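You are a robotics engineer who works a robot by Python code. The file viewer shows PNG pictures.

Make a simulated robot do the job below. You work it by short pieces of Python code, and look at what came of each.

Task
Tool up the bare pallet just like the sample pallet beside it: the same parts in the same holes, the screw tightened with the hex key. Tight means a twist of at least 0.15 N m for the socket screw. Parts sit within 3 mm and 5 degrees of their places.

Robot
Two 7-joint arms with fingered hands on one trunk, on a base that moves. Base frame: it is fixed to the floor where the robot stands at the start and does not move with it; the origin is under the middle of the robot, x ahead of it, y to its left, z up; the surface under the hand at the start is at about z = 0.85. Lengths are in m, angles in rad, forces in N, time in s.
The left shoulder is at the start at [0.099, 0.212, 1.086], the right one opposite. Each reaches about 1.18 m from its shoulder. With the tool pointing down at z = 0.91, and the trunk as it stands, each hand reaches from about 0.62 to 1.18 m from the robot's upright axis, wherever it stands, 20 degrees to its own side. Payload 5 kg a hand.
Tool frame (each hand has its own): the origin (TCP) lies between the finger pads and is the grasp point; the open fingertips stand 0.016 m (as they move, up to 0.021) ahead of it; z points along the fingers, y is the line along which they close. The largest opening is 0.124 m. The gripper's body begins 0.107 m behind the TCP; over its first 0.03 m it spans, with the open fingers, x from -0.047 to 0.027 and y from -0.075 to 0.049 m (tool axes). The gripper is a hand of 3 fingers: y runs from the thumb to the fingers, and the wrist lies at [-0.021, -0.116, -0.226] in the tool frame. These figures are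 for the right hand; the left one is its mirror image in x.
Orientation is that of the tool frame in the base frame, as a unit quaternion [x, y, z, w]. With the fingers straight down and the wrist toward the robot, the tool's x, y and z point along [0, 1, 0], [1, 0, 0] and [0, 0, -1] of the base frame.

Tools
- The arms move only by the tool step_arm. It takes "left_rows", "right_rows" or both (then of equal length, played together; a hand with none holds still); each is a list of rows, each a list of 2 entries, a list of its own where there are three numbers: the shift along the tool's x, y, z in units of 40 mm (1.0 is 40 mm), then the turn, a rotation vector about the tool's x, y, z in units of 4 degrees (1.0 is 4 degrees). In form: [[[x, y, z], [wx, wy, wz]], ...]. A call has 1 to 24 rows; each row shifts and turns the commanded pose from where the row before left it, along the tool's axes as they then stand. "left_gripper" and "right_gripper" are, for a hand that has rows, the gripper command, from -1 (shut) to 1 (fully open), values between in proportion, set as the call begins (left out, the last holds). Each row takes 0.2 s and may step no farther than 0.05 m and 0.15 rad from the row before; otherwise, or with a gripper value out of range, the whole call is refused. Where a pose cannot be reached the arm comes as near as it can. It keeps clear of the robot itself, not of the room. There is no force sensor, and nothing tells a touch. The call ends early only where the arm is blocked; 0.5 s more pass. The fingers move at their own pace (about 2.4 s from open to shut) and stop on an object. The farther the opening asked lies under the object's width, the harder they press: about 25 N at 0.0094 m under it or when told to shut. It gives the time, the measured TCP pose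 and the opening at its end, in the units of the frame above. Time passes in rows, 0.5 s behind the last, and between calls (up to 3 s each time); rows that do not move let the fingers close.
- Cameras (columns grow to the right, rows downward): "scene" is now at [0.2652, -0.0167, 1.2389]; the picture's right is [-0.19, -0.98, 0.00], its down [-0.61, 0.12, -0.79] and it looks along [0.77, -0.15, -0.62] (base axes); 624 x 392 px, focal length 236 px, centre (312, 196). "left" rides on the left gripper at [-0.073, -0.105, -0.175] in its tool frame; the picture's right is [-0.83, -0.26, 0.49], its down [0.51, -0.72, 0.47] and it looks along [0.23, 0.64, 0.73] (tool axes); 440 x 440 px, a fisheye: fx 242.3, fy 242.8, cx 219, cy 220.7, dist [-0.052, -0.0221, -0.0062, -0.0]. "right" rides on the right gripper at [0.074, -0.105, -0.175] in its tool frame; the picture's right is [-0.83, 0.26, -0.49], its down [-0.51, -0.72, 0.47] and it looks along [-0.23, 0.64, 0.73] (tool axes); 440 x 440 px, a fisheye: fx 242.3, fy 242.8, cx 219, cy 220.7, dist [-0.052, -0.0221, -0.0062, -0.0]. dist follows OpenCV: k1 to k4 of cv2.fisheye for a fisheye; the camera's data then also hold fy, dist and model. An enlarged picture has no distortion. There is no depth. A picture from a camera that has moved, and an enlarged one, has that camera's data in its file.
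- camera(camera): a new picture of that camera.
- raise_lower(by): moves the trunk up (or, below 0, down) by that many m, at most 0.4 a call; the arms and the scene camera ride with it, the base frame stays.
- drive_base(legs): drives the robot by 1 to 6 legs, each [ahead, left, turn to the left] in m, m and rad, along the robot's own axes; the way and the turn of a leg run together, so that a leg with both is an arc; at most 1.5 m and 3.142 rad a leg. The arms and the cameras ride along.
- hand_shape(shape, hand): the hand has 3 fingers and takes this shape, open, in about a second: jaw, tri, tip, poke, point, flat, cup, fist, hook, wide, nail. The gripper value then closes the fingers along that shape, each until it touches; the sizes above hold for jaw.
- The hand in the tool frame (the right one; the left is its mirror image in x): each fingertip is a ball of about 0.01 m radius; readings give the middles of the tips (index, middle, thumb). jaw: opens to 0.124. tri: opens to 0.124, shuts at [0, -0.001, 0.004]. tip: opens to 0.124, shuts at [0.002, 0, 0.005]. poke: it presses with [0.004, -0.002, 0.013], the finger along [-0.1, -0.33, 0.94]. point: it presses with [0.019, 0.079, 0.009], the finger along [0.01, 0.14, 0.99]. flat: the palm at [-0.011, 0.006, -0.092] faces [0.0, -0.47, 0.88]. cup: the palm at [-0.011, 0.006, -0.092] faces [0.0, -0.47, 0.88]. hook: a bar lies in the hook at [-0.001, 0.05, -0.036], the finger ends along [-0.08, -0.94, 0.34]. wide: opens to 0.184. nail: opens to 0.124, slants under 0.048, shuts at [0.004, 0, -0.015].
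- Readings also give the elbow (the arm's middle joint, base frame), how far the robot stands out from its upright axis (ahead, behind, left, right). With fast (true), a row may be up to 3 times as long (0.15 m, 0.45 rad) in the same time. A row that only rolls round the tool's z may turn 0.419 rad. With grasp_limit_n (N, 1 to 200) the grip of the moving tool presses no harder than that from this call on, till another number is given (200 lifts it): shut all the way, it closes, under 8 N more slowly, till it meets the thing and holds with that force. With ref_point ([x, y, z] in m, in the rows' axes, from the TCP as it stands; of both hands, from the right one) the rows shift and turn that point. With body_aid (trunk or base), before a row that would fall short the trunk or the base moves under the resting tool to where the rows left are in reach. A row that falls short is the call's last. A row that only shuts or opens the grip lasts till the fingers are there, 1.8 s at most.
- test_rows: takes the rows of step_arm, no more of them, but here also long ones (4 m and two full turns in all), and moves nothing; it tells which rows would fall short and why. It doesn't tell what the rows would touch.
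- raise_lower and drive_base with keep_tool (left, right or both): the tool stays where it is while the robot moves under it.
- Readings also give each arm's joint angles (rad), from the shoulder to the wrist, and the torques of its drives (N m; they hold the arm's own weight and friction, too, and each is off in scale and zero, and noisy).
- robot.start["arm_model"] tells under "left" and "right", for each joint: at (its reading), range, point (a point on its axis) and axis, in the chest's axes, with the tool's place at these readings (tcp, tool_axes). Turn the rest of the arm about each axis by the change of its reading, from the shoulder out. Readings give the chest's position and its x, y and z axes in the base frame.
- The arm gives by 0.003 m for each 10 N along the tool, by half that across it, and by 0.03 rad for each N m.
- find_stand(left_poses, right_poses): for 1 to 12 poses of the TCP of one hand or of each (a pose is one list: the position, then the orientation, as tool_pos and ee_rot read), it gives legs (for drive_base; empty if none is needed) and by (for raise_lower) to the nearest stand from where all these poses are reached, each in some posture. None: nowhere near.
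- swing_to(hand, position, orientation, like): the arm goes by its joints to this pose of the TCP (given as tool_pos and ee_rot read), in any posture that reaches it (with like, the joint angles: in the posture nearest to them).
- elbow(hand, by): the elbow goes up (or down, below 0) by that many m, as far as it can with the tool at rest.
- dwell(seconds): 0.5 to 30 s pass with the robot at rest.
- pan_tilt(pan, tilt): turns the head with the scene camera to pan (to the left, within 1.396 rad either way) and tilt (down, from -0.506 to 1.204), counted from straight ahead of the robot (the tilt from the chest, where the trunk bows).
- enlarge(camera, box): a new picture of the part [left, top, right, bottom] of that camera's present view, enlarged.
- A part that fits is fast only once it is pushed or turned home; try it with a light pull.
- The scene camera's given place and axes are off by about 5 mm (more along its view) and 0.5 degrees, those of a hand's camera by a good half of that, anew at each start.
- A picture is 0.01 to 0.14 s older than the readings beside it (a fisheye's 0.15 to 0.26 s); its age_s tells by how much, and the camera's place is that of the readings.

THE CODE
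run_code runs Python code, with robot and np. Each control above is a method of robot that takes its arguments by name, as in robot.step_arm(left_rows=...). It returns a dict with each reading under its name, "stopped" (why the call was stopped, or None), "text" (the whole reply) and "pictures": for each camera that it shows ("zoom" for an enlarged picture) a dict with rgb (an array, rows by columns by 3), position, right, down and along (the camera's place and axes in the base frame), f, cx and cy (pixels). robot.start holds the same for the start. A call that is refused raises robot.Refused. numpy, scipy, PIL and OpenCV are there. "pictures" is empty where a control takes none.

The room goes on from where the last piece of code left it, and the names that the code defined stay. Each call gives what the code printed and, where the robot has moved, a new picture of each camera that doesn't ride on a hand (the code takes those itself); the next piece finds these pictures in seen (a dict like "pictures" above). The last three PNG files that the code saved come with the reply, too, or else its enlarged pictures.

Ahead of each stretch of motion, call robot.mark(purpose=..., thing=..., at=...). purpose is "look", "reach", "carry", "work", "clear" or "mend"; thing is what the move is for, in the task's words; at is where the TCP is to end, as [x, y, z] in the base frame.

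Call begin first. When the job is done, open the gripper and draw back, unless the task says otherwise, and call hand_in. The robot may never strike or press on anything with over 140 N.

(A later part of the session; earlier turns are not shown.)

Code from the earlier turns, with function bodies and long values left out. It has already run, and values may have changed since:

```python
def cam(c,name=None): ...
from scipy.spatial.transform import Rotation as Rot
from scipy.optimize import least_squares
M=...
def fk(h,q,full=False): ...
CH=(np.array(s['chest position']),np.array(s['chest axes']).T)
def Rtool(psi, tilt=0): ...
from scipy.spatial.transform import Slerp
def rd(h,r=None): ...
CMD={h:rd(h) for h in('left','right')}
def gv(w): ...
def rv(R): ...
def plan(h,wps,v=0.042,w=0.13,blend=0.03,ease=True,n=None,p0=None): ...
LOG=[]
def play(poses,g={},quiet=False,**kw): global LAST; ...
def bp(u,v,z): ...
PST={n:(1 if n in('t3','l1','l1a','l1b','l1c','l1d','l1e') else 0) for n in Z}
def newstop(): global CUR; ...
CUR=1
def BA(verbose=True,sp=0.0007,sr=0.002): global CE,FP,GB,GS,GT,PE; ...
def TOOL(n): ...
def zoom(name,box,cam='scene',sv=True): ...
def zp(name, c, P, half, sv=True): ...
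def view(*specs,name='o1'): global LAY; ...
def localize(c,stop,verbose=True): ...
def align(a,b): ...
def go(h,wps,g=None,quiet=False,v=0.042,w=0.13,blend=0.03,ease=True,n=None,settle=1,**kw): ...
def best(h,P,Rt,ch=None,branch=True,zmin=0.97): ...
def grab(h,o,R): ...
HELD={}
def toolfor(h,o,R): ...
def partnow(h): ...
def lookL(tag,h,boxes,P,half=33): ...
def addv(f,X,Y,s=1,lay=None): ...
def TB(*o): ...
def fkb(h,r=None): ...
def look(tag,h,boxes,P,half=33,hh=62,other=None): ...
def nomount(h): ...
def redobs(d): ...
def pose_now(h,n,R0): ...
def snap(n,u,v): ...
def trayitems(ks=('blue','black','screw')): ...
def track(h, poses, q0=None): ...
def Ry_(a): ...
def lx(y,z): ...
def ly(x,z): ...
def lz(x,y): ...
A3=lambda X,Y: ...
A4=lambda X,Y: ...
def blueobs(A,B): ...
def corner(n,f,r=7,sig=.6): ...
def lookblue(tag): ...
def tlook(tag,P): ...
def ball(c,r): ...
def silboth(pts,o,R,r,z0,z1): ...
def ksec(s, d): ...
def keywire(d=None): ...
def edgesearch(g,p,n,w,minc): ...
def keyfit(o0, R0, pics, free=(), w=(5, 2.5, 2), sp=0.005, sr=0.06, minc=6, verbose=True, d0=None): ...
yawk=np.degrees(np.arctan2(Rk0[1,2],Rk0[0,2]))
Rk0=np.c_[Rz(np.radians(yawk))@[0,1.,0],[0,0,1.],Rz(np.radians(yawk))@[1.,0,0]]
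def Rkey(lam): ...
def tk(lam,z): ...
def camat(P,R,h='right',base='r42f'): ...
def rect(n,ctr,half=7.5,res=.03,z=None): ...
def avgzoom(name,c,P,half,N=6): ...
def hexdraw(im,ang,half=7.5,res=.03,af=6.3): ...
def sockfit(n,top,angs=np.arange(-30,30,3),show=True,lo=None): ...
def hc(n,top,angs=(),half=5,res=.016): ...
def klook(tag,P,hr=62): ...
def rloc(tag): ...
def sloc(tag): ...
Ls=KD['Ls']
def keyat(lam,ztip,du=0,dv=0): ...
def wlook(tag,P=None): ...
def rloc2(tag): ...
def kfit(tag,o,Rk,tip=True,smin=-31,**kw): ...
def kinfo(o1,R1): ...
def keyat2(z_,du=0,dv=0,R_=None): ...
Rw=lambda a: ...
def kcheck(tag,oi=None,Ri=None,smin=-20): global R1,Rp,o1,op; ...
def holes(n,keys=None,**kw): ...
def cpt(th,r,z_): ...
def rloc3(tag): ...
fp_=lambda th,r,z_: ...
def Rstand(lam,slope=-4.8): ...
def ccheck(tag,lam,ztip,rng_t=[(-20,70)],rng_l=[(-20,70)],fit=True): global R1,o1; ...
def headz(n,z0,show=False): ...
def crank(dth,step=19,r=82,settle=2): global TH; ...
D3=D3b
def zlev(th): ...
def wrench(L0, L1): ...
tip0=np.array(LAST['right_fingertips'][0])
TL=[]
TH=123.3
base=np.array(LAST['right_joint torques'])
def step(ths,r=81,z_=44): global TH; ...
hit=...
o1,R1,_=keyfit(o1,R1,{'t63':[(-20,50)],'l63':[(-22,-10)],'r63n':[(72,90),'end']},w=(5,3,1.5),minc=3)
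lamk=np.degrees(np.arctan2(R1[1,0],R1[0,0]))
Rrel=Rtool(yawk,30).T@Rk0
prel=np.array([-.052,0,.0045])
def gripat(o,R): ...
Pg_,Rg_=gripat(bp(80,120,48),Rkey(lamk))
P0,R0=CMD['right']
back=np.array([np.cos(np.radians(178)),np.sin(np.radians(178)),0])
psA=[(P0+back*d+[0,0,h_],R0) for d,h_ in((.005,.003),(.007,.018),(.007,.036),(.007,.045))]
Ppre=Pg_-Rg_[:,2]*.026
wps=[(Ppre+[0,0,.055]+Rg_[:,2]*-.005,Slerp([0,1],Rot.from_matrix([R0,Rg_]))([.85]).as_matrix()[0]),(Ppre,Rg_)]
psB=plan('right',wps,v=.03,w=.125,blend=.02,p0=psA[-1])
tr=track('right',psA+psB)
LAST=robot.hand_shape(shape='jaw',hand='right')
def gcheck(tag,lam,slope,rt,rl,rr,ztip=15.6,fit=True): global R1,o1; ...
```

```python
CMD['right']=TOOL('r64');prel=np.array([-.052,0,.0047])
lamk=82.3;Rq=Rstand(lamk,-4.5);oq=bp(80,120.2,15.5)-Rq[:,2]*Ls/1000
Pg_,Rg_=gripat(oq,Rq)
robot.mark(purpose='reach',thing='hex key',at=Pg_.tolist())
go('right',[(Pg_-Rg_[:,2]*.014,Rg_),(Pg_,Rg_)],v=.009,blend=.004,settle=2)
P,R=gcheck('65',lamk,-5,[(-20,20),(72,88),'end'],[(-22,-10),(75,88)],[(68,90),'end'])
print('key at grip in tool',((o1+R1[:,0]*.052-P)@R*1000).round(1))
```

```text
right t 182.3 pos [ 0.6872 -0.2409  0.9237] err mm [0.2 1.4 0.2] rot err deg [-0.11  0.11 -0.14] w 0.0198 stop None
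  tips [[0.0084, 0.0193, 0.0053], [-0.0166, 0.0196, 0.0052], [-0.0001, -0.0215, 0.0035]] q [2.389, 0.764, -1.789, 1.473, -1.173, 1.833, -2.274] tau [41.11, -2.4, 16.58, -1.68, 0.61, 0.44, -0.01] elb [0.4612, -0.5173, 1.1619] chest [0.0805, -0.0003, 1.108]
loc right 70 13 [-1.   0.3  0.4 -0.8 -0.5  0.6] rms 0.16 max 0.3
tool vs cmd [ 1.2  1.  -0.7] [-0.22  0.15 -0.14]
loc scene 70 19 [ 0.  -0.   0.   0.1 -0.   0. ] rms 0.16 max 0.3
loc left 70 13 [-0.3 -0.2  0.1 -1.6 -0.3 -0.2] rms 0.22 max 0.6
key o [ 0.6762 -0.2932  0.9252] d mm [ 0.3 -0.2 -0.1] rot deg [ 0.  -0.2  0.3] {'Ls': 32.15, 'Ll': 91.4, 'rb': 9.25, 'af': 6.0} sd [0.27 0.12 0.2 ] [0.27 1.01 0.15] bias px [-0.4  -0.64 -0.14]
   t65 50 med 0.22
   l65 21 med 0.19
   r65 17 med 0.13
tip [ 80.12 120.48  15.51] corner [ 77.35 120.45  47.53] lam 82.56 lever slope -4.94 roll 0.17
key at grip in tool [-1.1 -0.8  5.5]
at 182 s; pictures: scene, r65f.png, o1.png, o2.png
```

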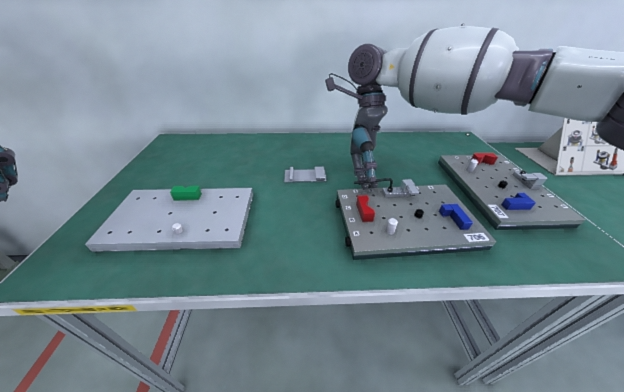

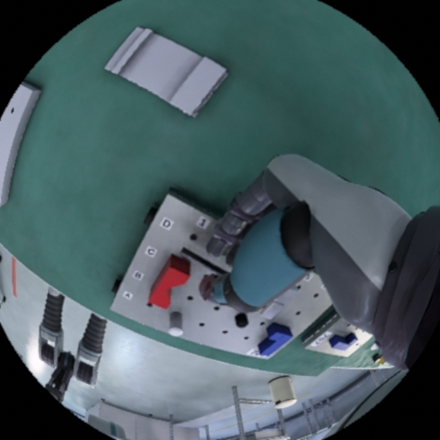

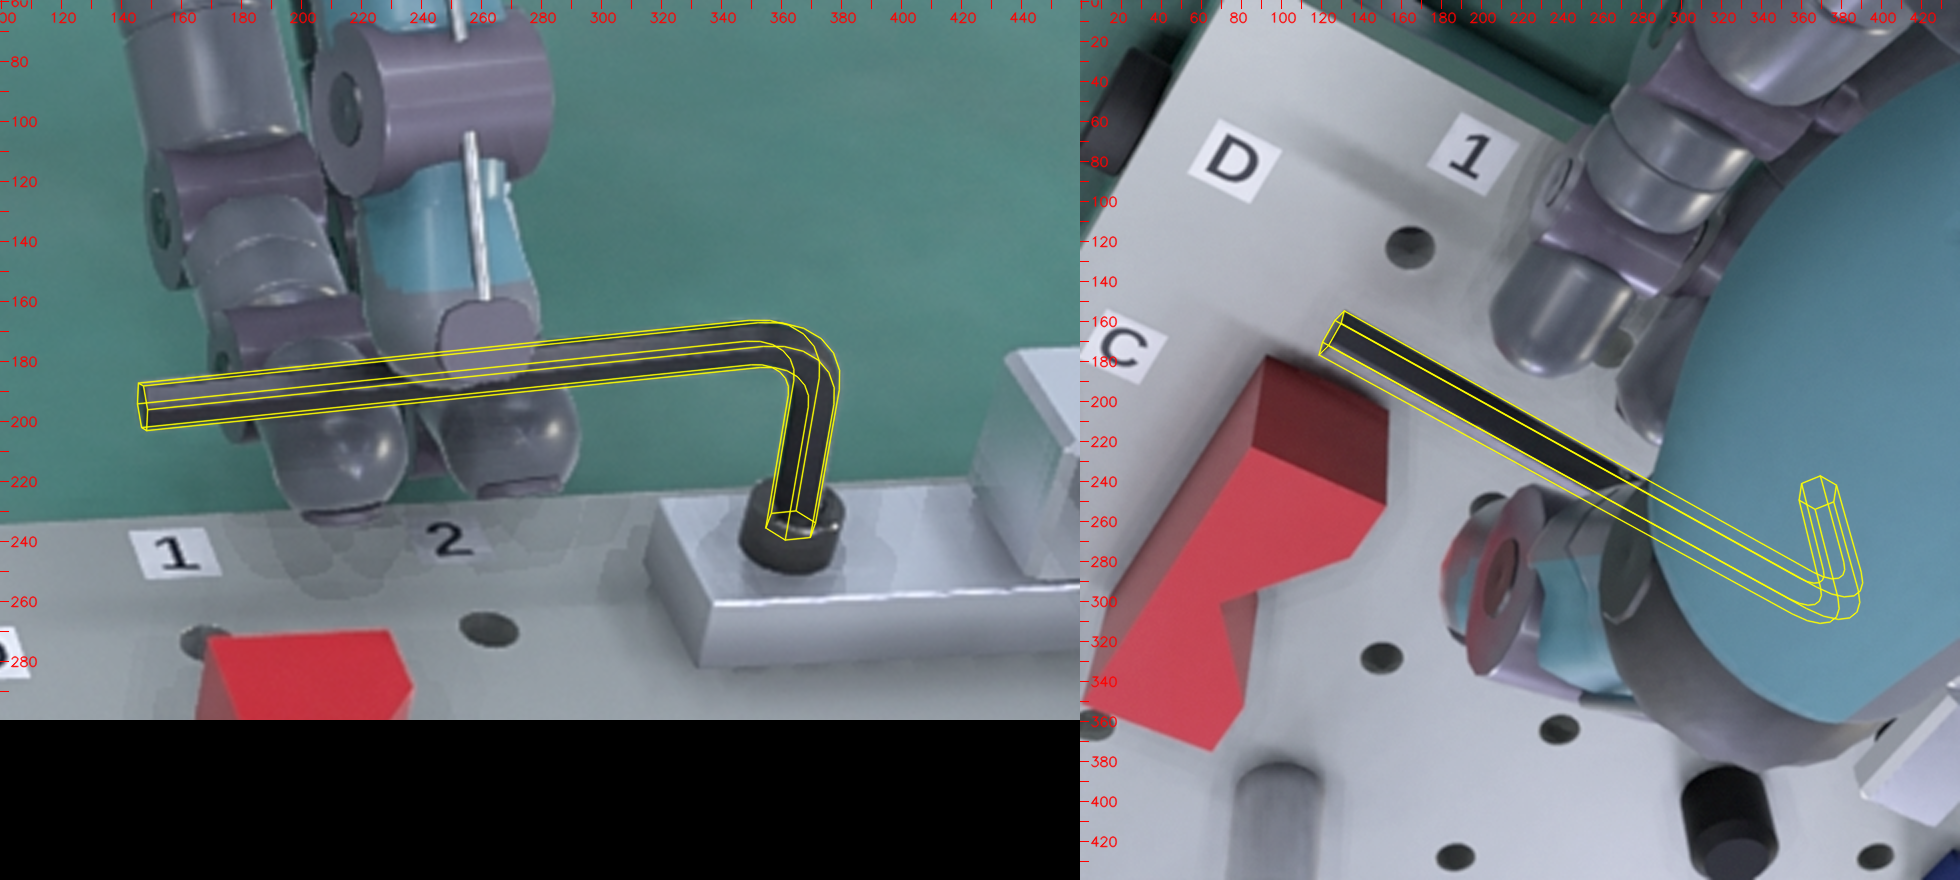

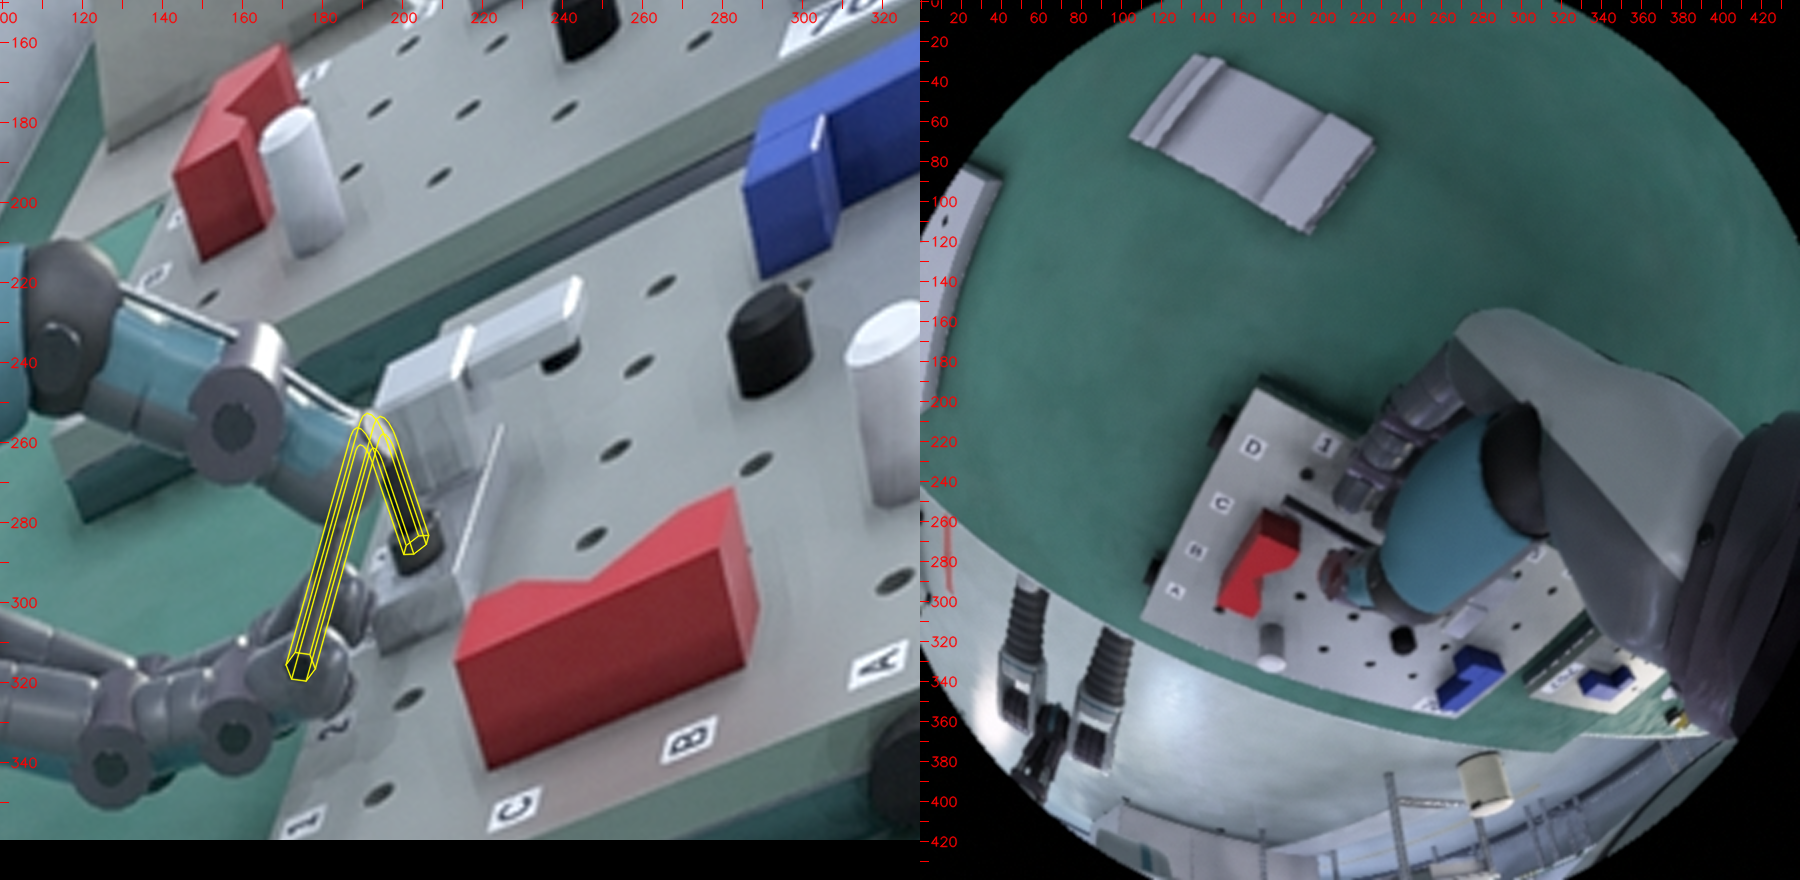

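```python
CMD['right']=TOOL('r65');P0,R0=CMD['right'];P1=P0+R0@[0,-.0004,.0009]
play({'right':[(P1,R0)]*4},{'right':-1},grasp_limit_n=25)
grab('right',o1,R1)
def kturn(lam,slope=0,zt=15.3): return keyat2(zt,0,.2,Rstand(lam,slope))
robot.mark(purpose='work',thing='socket screw',at=kturn(40)[0].tolist())
play({'right':[kturn(81.5,-3),kturn(79.5,-1.2),kturn(76,0),kturn(74,0),kturn(74,0),kturn(74,0)]});newstop()
TQ=[(74,dict((k,v) for k,v in LAST.items() if k!='pictures'))]
P,R=gcheck('66',74,0,[(-20,20),(72,88),'end'],[(-22,-10),(75,88)],[(68,90),'end'])
print('pred');kinfo(P+R@HELD['right'][0],R@HELD['right'][1]);headz('t66',12)
print('key at grip in tool',((o1+R1[:,0]*.052-P)@R*1000).round(1))
```

```text
right t 184.1 pos [ 0.687  -0.2415  0.9219] err mm [-0.2 -0.3 -0.8] rot err deg [0.04 0.03 0.04] w 0.0018 stop None
  tips [[0.0076, 0.0076, 0.0055], [-0.0146, 0.0093, 0.004], [-0.0003, -0.0121, 0.0023]] q [2.389, 0.766, -1.789, 1.478, -1.173, 1.831, -2.271] tau [41.18, -3.85, 17.05, -1.2, 0.67, 0.28, -0.1] elb [0.4593, -0.5188, 1.162] chest [0.0804, -0.0003, 1.108]
right t 185.4 pos [ 0.6922 -0.2455  0.9262] err mm [-2.1  0.5 -0.9] rot err deg [0.32 0.04 0.11] w 0.0018 stop None
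  tips [[0.0076, 0.0076, 0.0055], [-0.0146, 0.0093, 0.004], [-0.0003, -0.0121, 0.0023]] q [2.37, 0.826, -1.752, 1.475, -1.115, 1.772, -2.197] tau [40.44, -3.65, 17.16, -1.13, 0.78, 0.46, -0.03] elb [0.4468, -0.5395, 1.153] chest [0.0806, -0.0002, 1.108]
loc right 71 13 [-0.7  1.2  0.  -0.4  0.8  1.4] rms 0.27 max 0.8
tool vs cmd [-1.6  0.5  0.4] [ 0.09 -0.01  0.17]
loc scene 71 19 [-0.  0.  0.  0. -0.  0.] rms 0.17 max 0.3
loc left 71 17 [-0.4 -0.2  0.3 -2.   0.1 -0.5] rms 0.35 max 0.8
key o [ 0.6764 -0.2965  0.9252] d mm [ 0.9 -0.7 -0.2] rot deg [0.6 0.3 1.3] {'Ls': 32.15, 'Ll': 91.4, 'rb': 9.25, 'af': 6.0} sd [0.34 0.18 0.24] [0.44 1.16 0.24] bias px [-0.38 -0.47 -0.04]
   t66 49 med 0.29
   l66 16 med 0.09
   r66 4 med 0.15
tip [ 80.26 120.79  15.4 ] corner [ 80.59 120.99  47.54] lam 75.28 lever slope 0.54 roll -0.44
pred
tip [ 79.62 118.73  15.65] corner [ 79.67 118.73  47.8 ] lam 74.17 lever slope 0.09 roll -0.02
t66 head bottom z 11.99 lat -0.01 bias -0.40 n 35 med 0.04
key at grip in tool [-1.6  0.2  3.4]
at 185 s; pictures: scene, r66f.png, o1.png, o2.png
```

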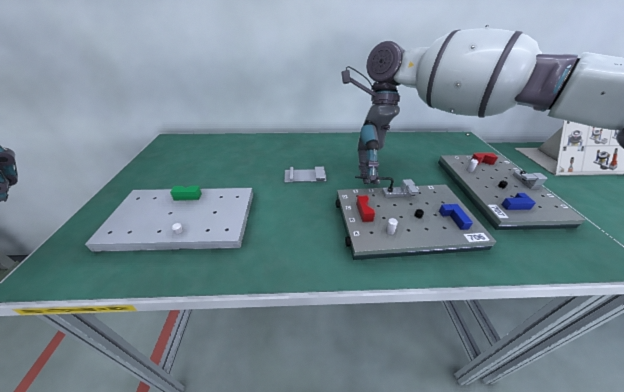

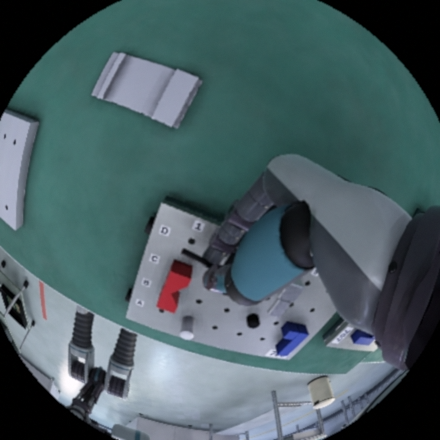

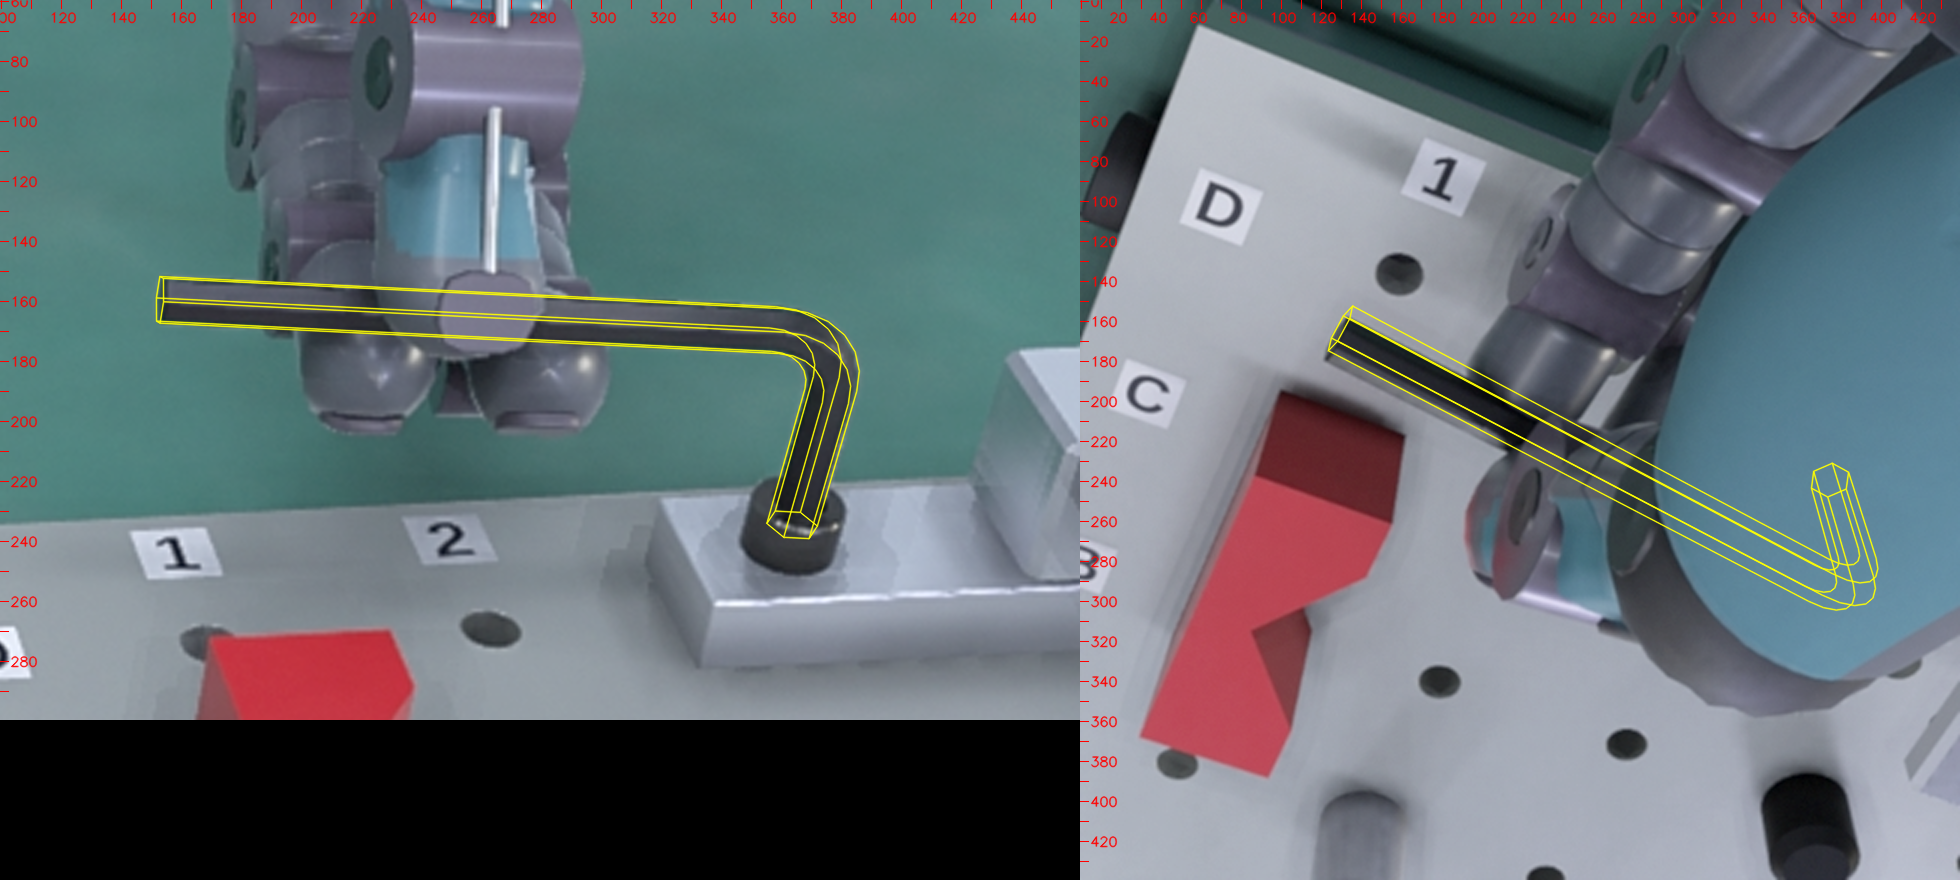

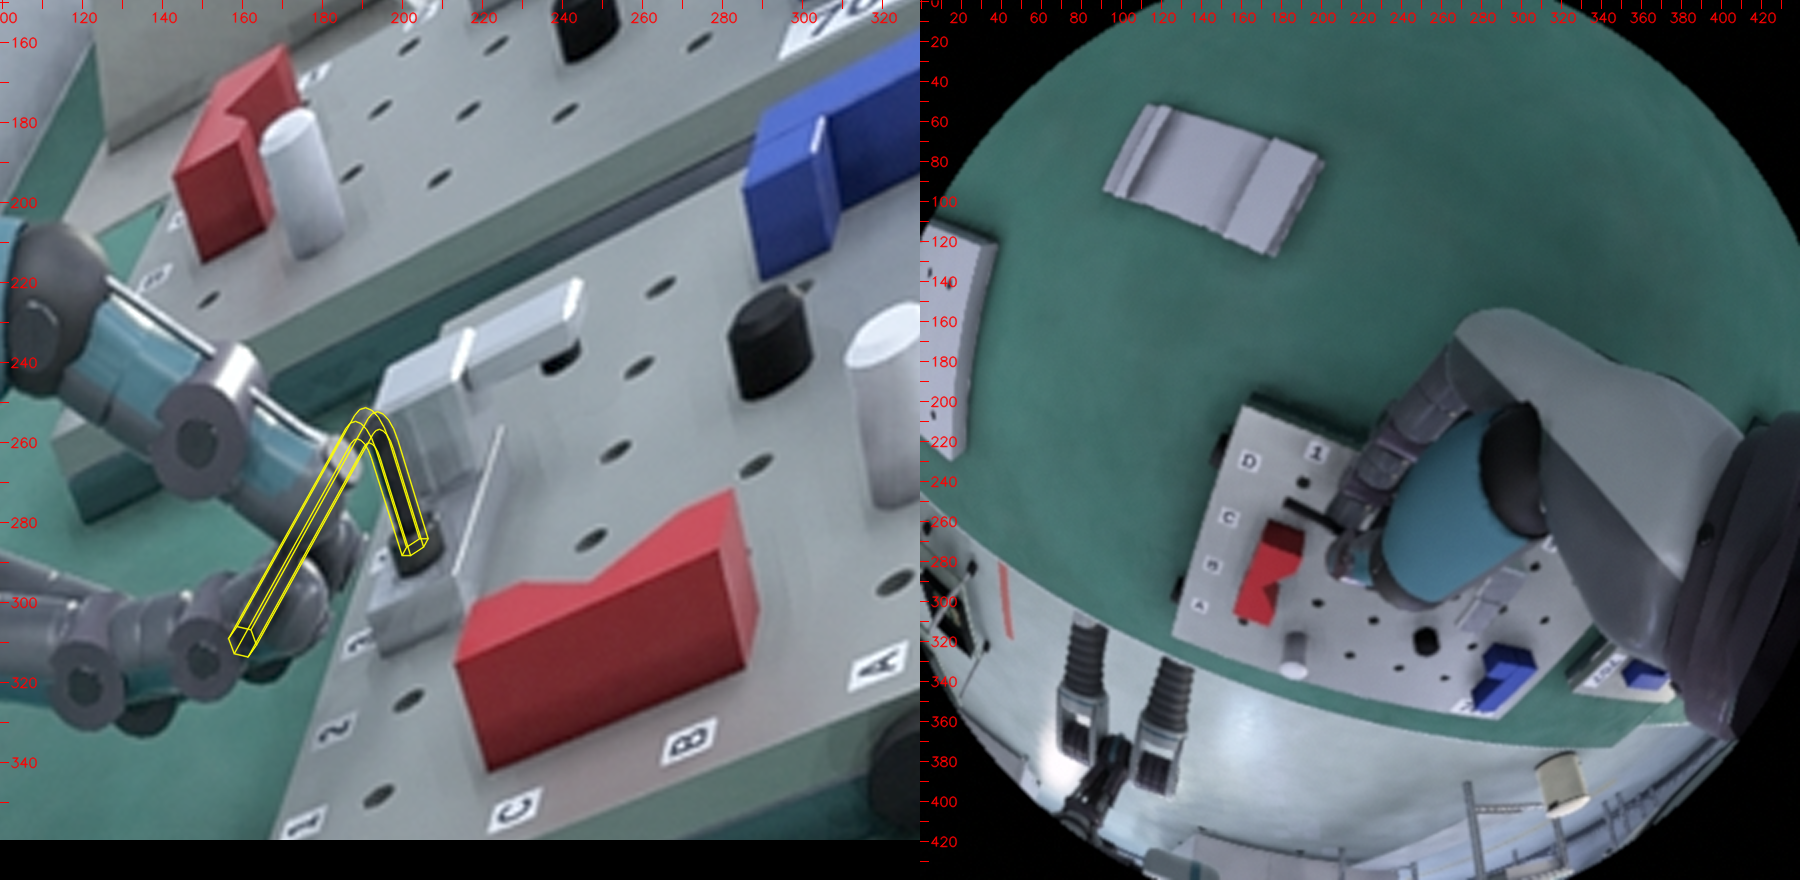

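```python
def chR(L): return np.array(L['chest axes']).T if abs(np.array(L['chest axes'])[0][2]-CH[1][2,0])<.2 else np.array(L['chest axes'])
print(LAST['chest axes'],chR(LAST))
def feats(L,Lp):
    q=np.array(L['right_joint angles']);P,Rt,ax,pt=fk('right',q,True);g=chR(L).T@[0,0,-1.];dq=q-np.array(Lp['right_joint angles']);F=[]
    for j in range(7):
        m=lambda v:ax[j]@np.cross(v,g)
        f=[m(P-pt[j])]+[m(Rt[:,k]) for k in range(3)]
        for i in range(j,7):
            if i>j: f+=[m(ax[i])]
        if j<4: f+=[m(pt[5]-pt[j])]
        if j<3: f+=[m(pt[3]-pt[j])]
        F.append(np.array(f+[1,np.tanh(dq[j]/.01)]))
    return F
LL=[l[1] for l in LOG if 'right_joint torques' in l[1]]
data=[(LL[i],LL[i-1]) for i in range(1,len(LL)) if np.abs(np.array(LL[i]['right_joint angles'])-LL[i-1]['right_joint angles']).max()>.015]
print(len(LL),len(data));GM=[];SG=[]
for j in range(7):
    A=np.array([feats(a,b)[j] for a,b in data]);y=np.array([a['right_joint torques'][j] for a,b in data])
    so=least_squares(lambda x:np.r_[A@x-y,x*.003],np.zeros(A.shape[1]),loss='soft_l1',f_scale=[1,.7,.6,.5,.15,.15,.08][j]);r=y-A@so.x;GM.append(so.x);SG.append(1.48*np.median(np.abs(r)));print(j+1,'sd',SG[-1].round(2),'fric',so.x[-1].round(2),r[-16:].round(2))
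```

```text
[[0.8124, 0.0, -0.5831], [-0.0001, 1.0, -0.0001], [0.5831, 0.0001, 0.8124]] [[ 0.8124 -0.0001  0.5831]
 [ 0.      1.      0.0001]
 [-0.5831 -0.0001  0.8124]]
90 47
1 sd 0.47 fric 0.01 [-0.32 -0.42 -0.29  0.31 -0.17 -0.11  0.11  0.61  0.52  0.39 -0.23 -0.45 -0.14 -0.81  0.09  0.26]
2 sd 0.41 fric -0.08 [ 0.65 -0.   -0.04 -0.5   0.8   0.13 -0.31  0.03 -0.09  0.52 -0.44 -0.09 -0.89  0.42  0.2  -0.68]
3 sd 0.37 fric 0.14 [ 0.1   0.02  0.25  0.34 -0.01 -0.16  0.04  0.13  0.06  0.2  -0.41  0.21  0.08  0.22 -0.14 -0.08]
4 sd 0.41 fric -0.01 [ 0.57 -0.45 -0.12  0.5   0.19  0.6  -0.18 -0.21  0.06 -0.2  -0.12  0.4   0.58  0.04 -0.06 -0.03]
5 sd 0.09 fric 0.01 [ 0.09 -0.02 -0.16 -0.06  0.02  0.    0.01 -0.11 -0.18 -0.08 -0.17 -0.13  0.03  0.01  0.    0.02]
6 sd 0.09 fric 0.04 [-0.05 -0.06 -0.03 -0.04  0.14  0.12  0.11 -0.15 -0.14 -0.03 -0.03 -0.02  0.04 -0.13  0.03  0.22]
7 sd 0.06 fric -0.01 [ 0.08 -0.12  0.07  0.11  0.04 -0.08 -0.03  0.07 -0.    0.   -0.04 -0.04  0.03  0.04  0.04  0.03]
at 185 s; pictures: none, as the robot has not moved
```

```python
def twist(L,Lp=None,verbose=True):
    q=np.array(L['right_joint angles']);P,Rt,ax,pt=fk('right',q,True);F=feats(L,Lp or L);Rc_=chR(L)
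    r=np.array([L['right_joint torques'][j]-F[j]@GM[j] for j in range(7)]);G=P+Rt@[0,0,.004]
    J=np.c_[np.cross(ax,G-pt)@Rc_.T,ax@Rc_.T]   # tau = J @ (force, couple put on the key)
    S0=np.diag(np.array([15]*3+[.12]*3)**2);N=np.diag((np.array(SG)*1.15)**2)
    K=S0@J.T@np.linalg.inv(J@S0@J.T+N);w=K@r;S=S0-K@J@S0
    Pw,Rw=rd('right',L);d=Pw+Rw@[0,0,.004]-D3;c=-np.array([-d[1],d[0],0,0,0,1.])
    if verbose: print('  F',w[:3].round(1),'couple',w[3:].round(2),'twist cw %.2f +- %.2f'%(c@w,np.sqrt(c@S@c)),'force part %.2f'%(c[:3]@w[:3]),'res',r.round(2),'tips',(np.array(L['right_fingertips'])*1000).round(1).tolist())
    return c@w
twist(LAST)
CMD['right']=TOOL('r66')
P,R=CMD['right'];Rq=Rstand(74.8,0);grab('right',bp(80,120.2,15.45)-Rq[:,2]*Ls/1000,Rq)
LAM=74.8
def tstep(d):
    global LAM
    Lp=LAST;play({'right':[kturn(LAM-d*.55,0,15.2),kturn(LAM-d,0,15.2)]},quiet=True);LAM-=d
    print('lam',round(LAM,1),'err',((rd('right')[0]-CMD['right'][0])*1000).round(1),LAST['stopped']);TQ.append((LAM,{k:v for k,v in LAST.items() if k!='pictures'}));return twist(LAST,Lp)
tw=0
while LAM>20 and tw<.3 and not LAST['stopped']:
    tw=tstep(7 if tw<.12 else 4)
newstop()
P,R=gcheck('67',LAM+1,0,[(-20,20),(72,88),'end'],[(-22,15),(78,88)],[(68,90),'end'])
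print('pred');kinfo(P+R@HELD['right'][0],R@HELD['right'][1]);headz('t67',12)
print('key at grip in tool',((o1+R1[:,0]*.052-P)@R*1000).round(1))
```

```text
F [-0.3  0.2  0.4] couple [-0.1   0.02  0.02] twist cw -0.04 +- 0.07 force part -0.02 res [ 0.25 -0.76  0.05 -0.03  0.02  0.18  0.02] tips [[7.6, 7.6, 5.5], [-14.6, 9.3, 4.0], [-0.3, -12.1, 2.3]]
lam 67.8 err [ 0.7  0.6 -1.4] None
  F [-1.  -0.5 -0.2] couple [ 0.06  0.   -0.01] twist cw -0.03 +- 0.07 force part -0.04 res [-0.3   0.6  -0.37  0.09  0.1   0.2  -0.07] tips [[7.6, 7.6, 5.5], [-14.6, 9.3, 4.0], [-0.3, -12.1, 2.3]]
lam 60.8 err [ 1.3 -0.4 -0.1] None
  F [0.7 1.8 0.2] couple [ 0.12  0.   -0.07] twist cw 0.05 +- 0.07 force part -0.02 res [-0.05 -0.2   0.62  0.16  0.43 -0.54  0.1 ] tips [[7.6, 7.6, 5.5], [-14.6, 9.3, 4.0], [-0.3, -12.1, 2.3]]
lam 53.8 err [-0.7  0.4 -0.8] None
  F [ 0.7  0.6 -0.2] couple [ 0.04  0.03 -0.07] twist cw 0.09 +- 0.07 force part 0.01 res [-0.34 -0.01  0.24 -0.26  0.09 -0.27  0.13] tips [[7.6, 7.6, 5.5], [-14.6, 9.3, 4.0], [-0.3, -12.1, 2.3]]
lam 46.8 err [-0.4  1.   0.5] None
  F [-0.1  1.7 -0.4] couple [-0.09  0.01 -0.  ] twist cw -0.06 +- 0.07 force part -0.07 res [-0.54 -1.29  0.51  0.68  0.15 -0.12  0.08] tips [[7.6, 7.6, 5.5], [-15.3, 10.0, 3.9], [-0.3, -12.1, 2.3]]
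lam 39.8 err [-0.6 -0.4 -0. ] None
  F [-0.6 -1.6  0.1] couple [-0.04  0.05  0.02] twist cw 0.03 +- 0.07 force part 0.04 res [-0.56  0.46  0.04 -0.78 -0.23  0.47 -0.04] tips [[7.6, 7.6, 5.5], [-15.3, 10.0, 3.9], [-0.3, -12.1, 2.3]]
lam 32.8 err [-0.2 -0.1 -0.5] None
  F [ 0.9 -0.9 -0.1] couple [0.01 0.   0.  ] twist cw 0.07 +- 0.07 force part 0.07 res [-0.49  0.52  0.46 -0.7  -0.27 -0.08  0.04] tips [[7.6, 7.6, 5.5], [-15.4, 8.9, 5.1], [-0.3, -12.1, 2.3]]
lam 25.8 err [-0.1 -0.2 -1.6] None
  F [ 1.1 -2.1 -0.2] couple [ 0.1   0.   -0.14] twist cw 0.26 +- 0.08 force part 0.13 res [-0.62  2.34  0.1  -0.7  -0.4  -0.16  0.19] tips [[7.6, 7.6, 5.5], [-15.4, 8.9, 5.1], [-0.3, -12.1, 2.3]]
lam 21.8 err [1.2 0.7 0.2] None
  F [ 2.1 -1.8  0.7] couple [ 0.06 -0.04 -0.07] twist cw 0.20 +- 0.08 force part 0.13 res [ 0.61  1.71  0.59 -0.86 -0.4  -0.46  0.15] tips [[7.6, 7.6, 5.5], [-15.4, 8.9, 5.1], [-0.3, -12.1, 2.3]]
lam 17.8 err [-1.1  1.5 -1.9] None
  F [ 0.5 -1.4 -0. ] couple [ 0.11  0.08 -0.04] twist cw 0.12 +- 0.08 force part 0.08 res [-0.94  0.92  0.07 -1.65 -0.11  0.05  0.08] tips [[7.6, 7.6, 5.5], [-16.1, 8.8, 5.0], [-0.3, -12.1, 2.3]]
loc right 72 10 [-0.7  0.9  0.9  0.2  1.4 -0.8] rms 0.21 max 0.3
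tool vs cmd [-0.   1.2  0.1] [ 0.11  0.18 -0.21]
loc scene 72 19 [-0.1 -0.   0.   0.   0.  -0.1] rms 0.16 max 0.3
loc left 72 15 [-0.3 -0.1  0.2 -2.1  0.  -0.4] rms 0.34 max 0.9
key o [ 0.676  -0.2963  0.9257] d mm [ 0.6 -0.5  0.3] rot deg [0.7 0.2 0.9] {'Ls': 32.15, 'Ll': 91.4, 'rb': 9.25, 'af': 6.0} sd [0.14 0.22 0.22] [1.04 0.28 0.19] bias px [-0.48 -0.42 -0.76]
   t67 50 med 0.21
   l67 35 med 0.13
   r67 3 med 0.24
tip [ 80.12 120.51  15.89] corner [ 80.48 120.64  48.03] lam 19.69 lever slope 0.07 roll -0.68
pred
tip [ 78.55 119.87  15.45] corner [ 78.61 119.98  47.6 ] lam 17.59 lever slope -0.13 roll -0.16
t67 head bottom z 11.89 lat 0.02 bias -0.40 n 35 med 0.08
key at grip in tool [-1.3 -0.1  3.6]
at 193 s; pictures: scene, r67f.png, o1.png, o2.png
```

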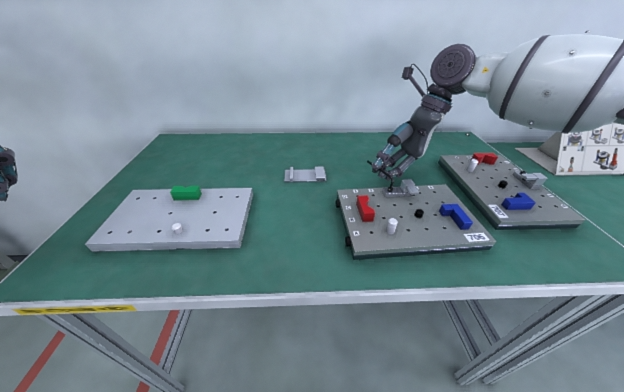

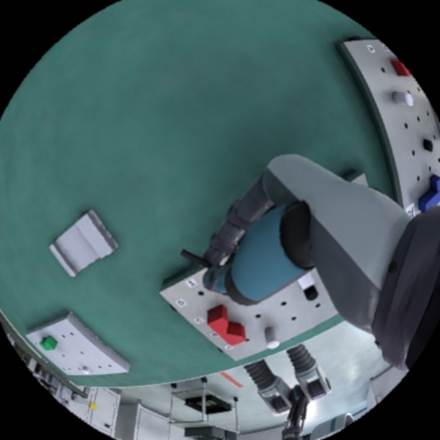

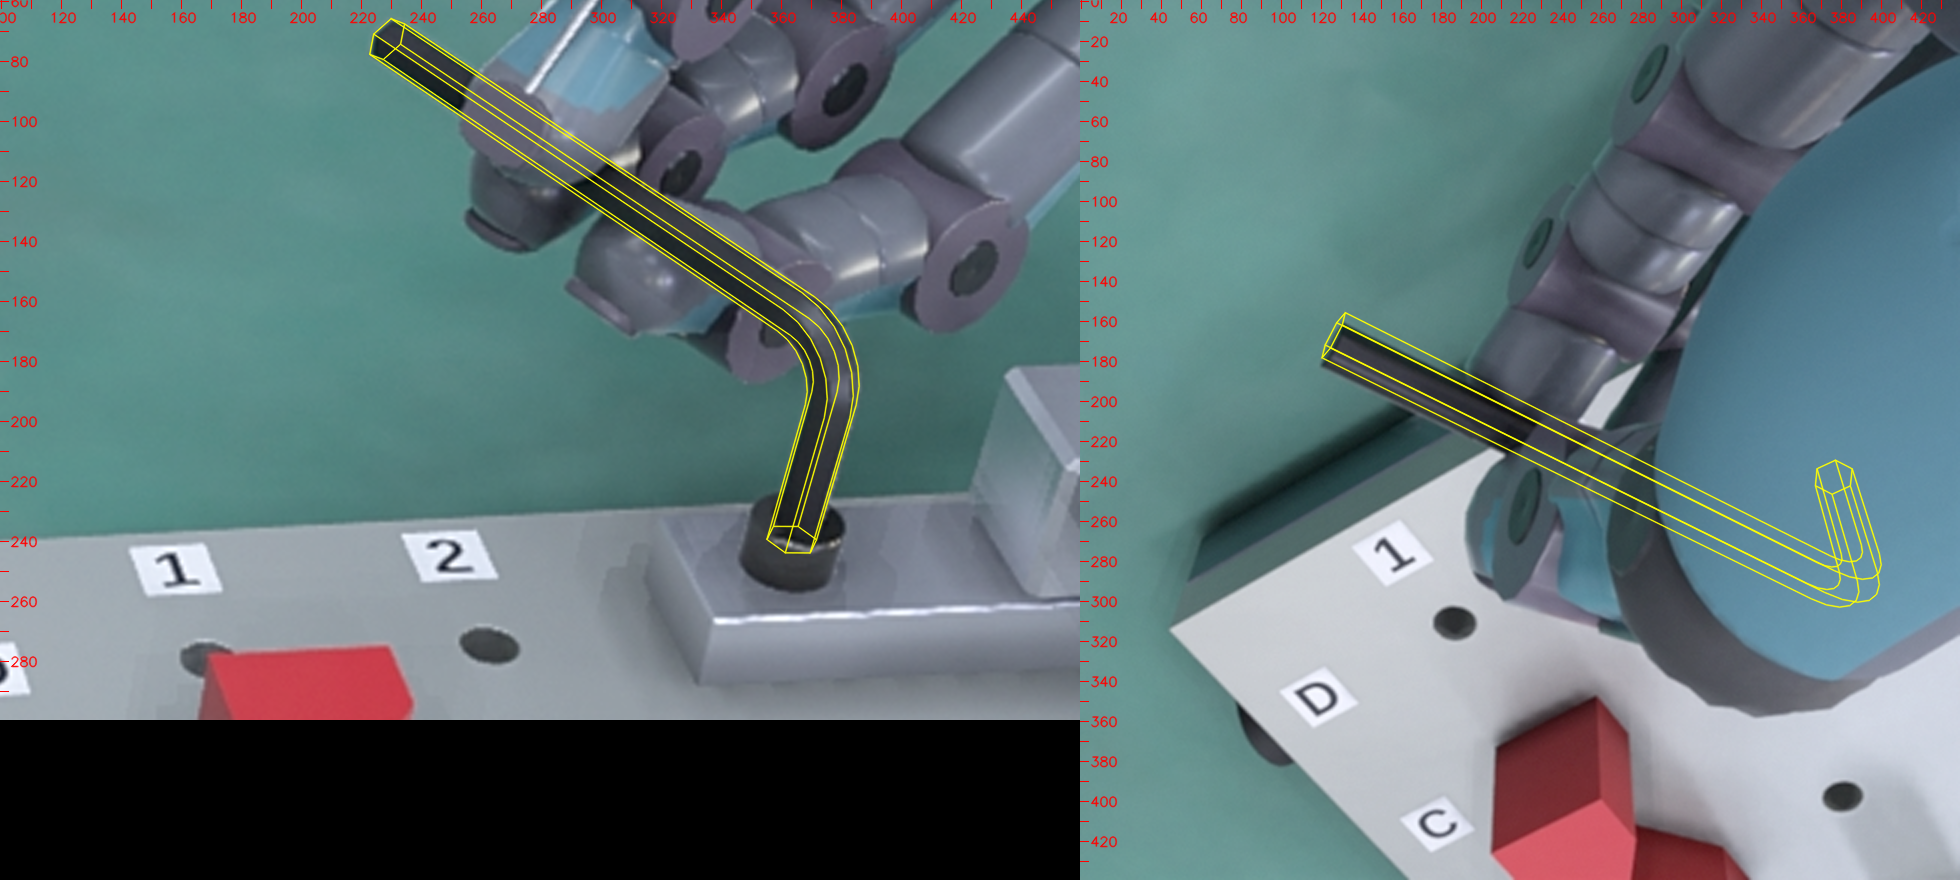

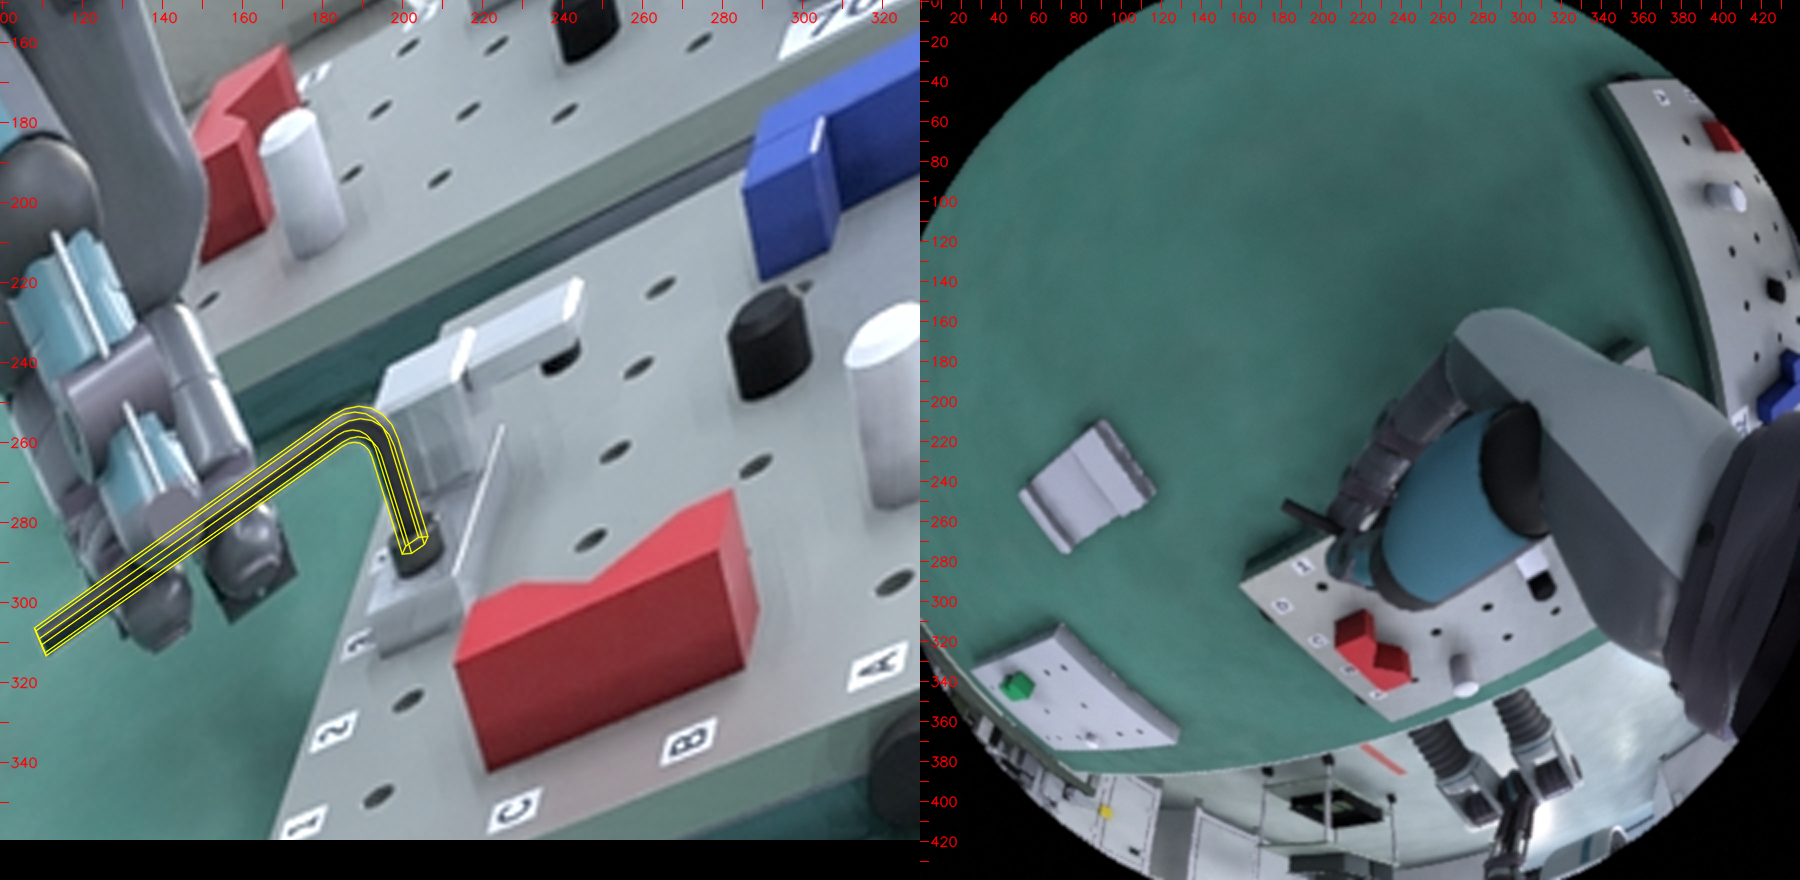

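```python
CMD['right']=TOOL('r67')
robot.mark(purpose='work',thing='socket screw',at=kturn(-5)[0].tolist())
tws=[]
while LAM>-9 and not LAST['stopped']:
    tws.append(tstep(5))
    if tws[-1]>.5 or (len(tws)>1 and min(tws[-2:])>.35): break
newstop()
P,R=gcheck('68',LAM+3,0,[(-20,20),(72,88),'end'],[(-22,20),(70,88),'end'],[(68,90),'end'])
print('pred');kinfo(P+R@HELD['right'][0],R@HELD['right'][1]);headz('t68',12)
print('key at grip in tool',((o1+R1[:,0]*.052-P)@R*1000).round(1))
```

```text
lam 12.8 err [ 0.3 -2.3  0.2] None
  F [ 0.4 -2.6  0.2] couple [ 0.03 -0.    0.03] twist cw 0.11 +- 0.08 force part 0.14 res [-0.24  1.5   0.09 -1.35 -0.44  0.16 -0.  ] tips [[7.6, 7.6, 5.5], [-15.4, 8.6, 4.8], [-0.3, -12.1, 2.3]]
lam 7.8 err [ 0.7 -1.  -0.2] None
  F [-0.8 -3.1 -1.2] couple [0.05 0.   0.04] twist cw 0.12 +- 0.08 force part 0.16 res [-1.7   1.92 -0.79 -1.26 -0.56  0.58 -0.04] tips [[7.6, 7.6, 5.5], [-15.4, 8.6, 4.8], [-0.3, -12.1, 2.3]]
lam 2.8 err [ 1.4 -0.9 -0.5] None
  F [-0.4 -3.9  0.7] couple [ 0.11 -0.03 -0.04] twist cw 0.25 +- 0.08 force part 0.21 res [ 0.83  3.   -0.86 -1.36 -0.46  0.24  0.06] tips [[7.6, 7.6, 5.5], [-15.4, 8.6, 4.8], [-0.3, -12.1, 2.3]]
lam -2.2 err [ 0.5 -1.5 -1. ] None
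  F [-2.1 -3.6 -1.3] couple [ 0.08 -0.04 -0.02] twist cw 0.22 +- 0.08 force part 0.20 res [-1.53  2.93 -1.44 -0.51 -0.48  0.8  -0.01] tips [[5.9, 7.8, 4.9], [-15.9, 9.0, 5.2], [-1.5, -11.8, 3.1]]
lam -7.2 err [ 2.2 -0.2 -0.1] None
  F [-2.9 -3.7 -0.1] couple [ 0.13 -0.1   0.08] twist cw 0.15 +- 0.08 force part 0.22 res [-0.51  3.13 -1.3  -0.49 -0.23  0.75 -0.18] tips [[5.9, 7.8, 4.9], [-15.9, 9.0, 5.2], [-1.5, -11.8, 3.1]]
lam -12.2 err [ 1.4 -1.  -1. ] None
  F [-3.8 -4.5  0. ] couple [ 0.06 -0.   -0.1 ] twist cw 0.39 +- 0.08 force part 0.29 res [-0.98  3.64 -0.98 -0.2  -0.32  1.11  0.11] tips [[5.2, 7.3, 5.1], [-15.9, 9.0, 5.2], [-0.7, -12.8, 3.6]]
loc right 73 4 [-0.9  0.4  0.2  0.5  1.4  0.5] rms 0.25 max 0.5
tool vs cmd [ 1.4 -0.1  0.1] [-0.12 -0.32  0.34]
loc scene 73 19 [-0.   0.   0.1  0.  -0.   0. ] rms 0.17 max 0.3
loc left 73 14 [-0.4 -0.3  0.2 -1.9 -0.2 -0.4] rms 0.24 max 0.6
key o [ 0.6755 -0.2961  0.9261] d mm [ 0.  -0.3  0.7] rot deg [ 0.5 -0.  -0.7] {'Ls': 32.15, 'Ll': 91.4, 'rb': 9.25, 'af': 6.0} sd [0.08 0.12 0.19] [0.56 0.21 0.1 ] bias px [-0.63 -0.18 -0.58]
   t68 34 med 0.13
   l68 49 med 0.15
   r68 21 med 0.08
tip [ 80.07 120.04  16.26] corner [ 80.34 120.06  48.41] lam -9.86 lever slope -0.07 roll -0.47
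pred
tip [ 80.36 121.79  14.96] corner [ 80.31 121.61  47.11] lam -11.86 lever slope 0.34 roll 0.05
t68 head bottom z 11.90 lat -0.01 bias -0.40 n 35 med 0.06
key at grip in tool [-2.7 -1.3  4.9]
at 198 s; pictures: scene, r68f.png, o1.png, o2.png
```

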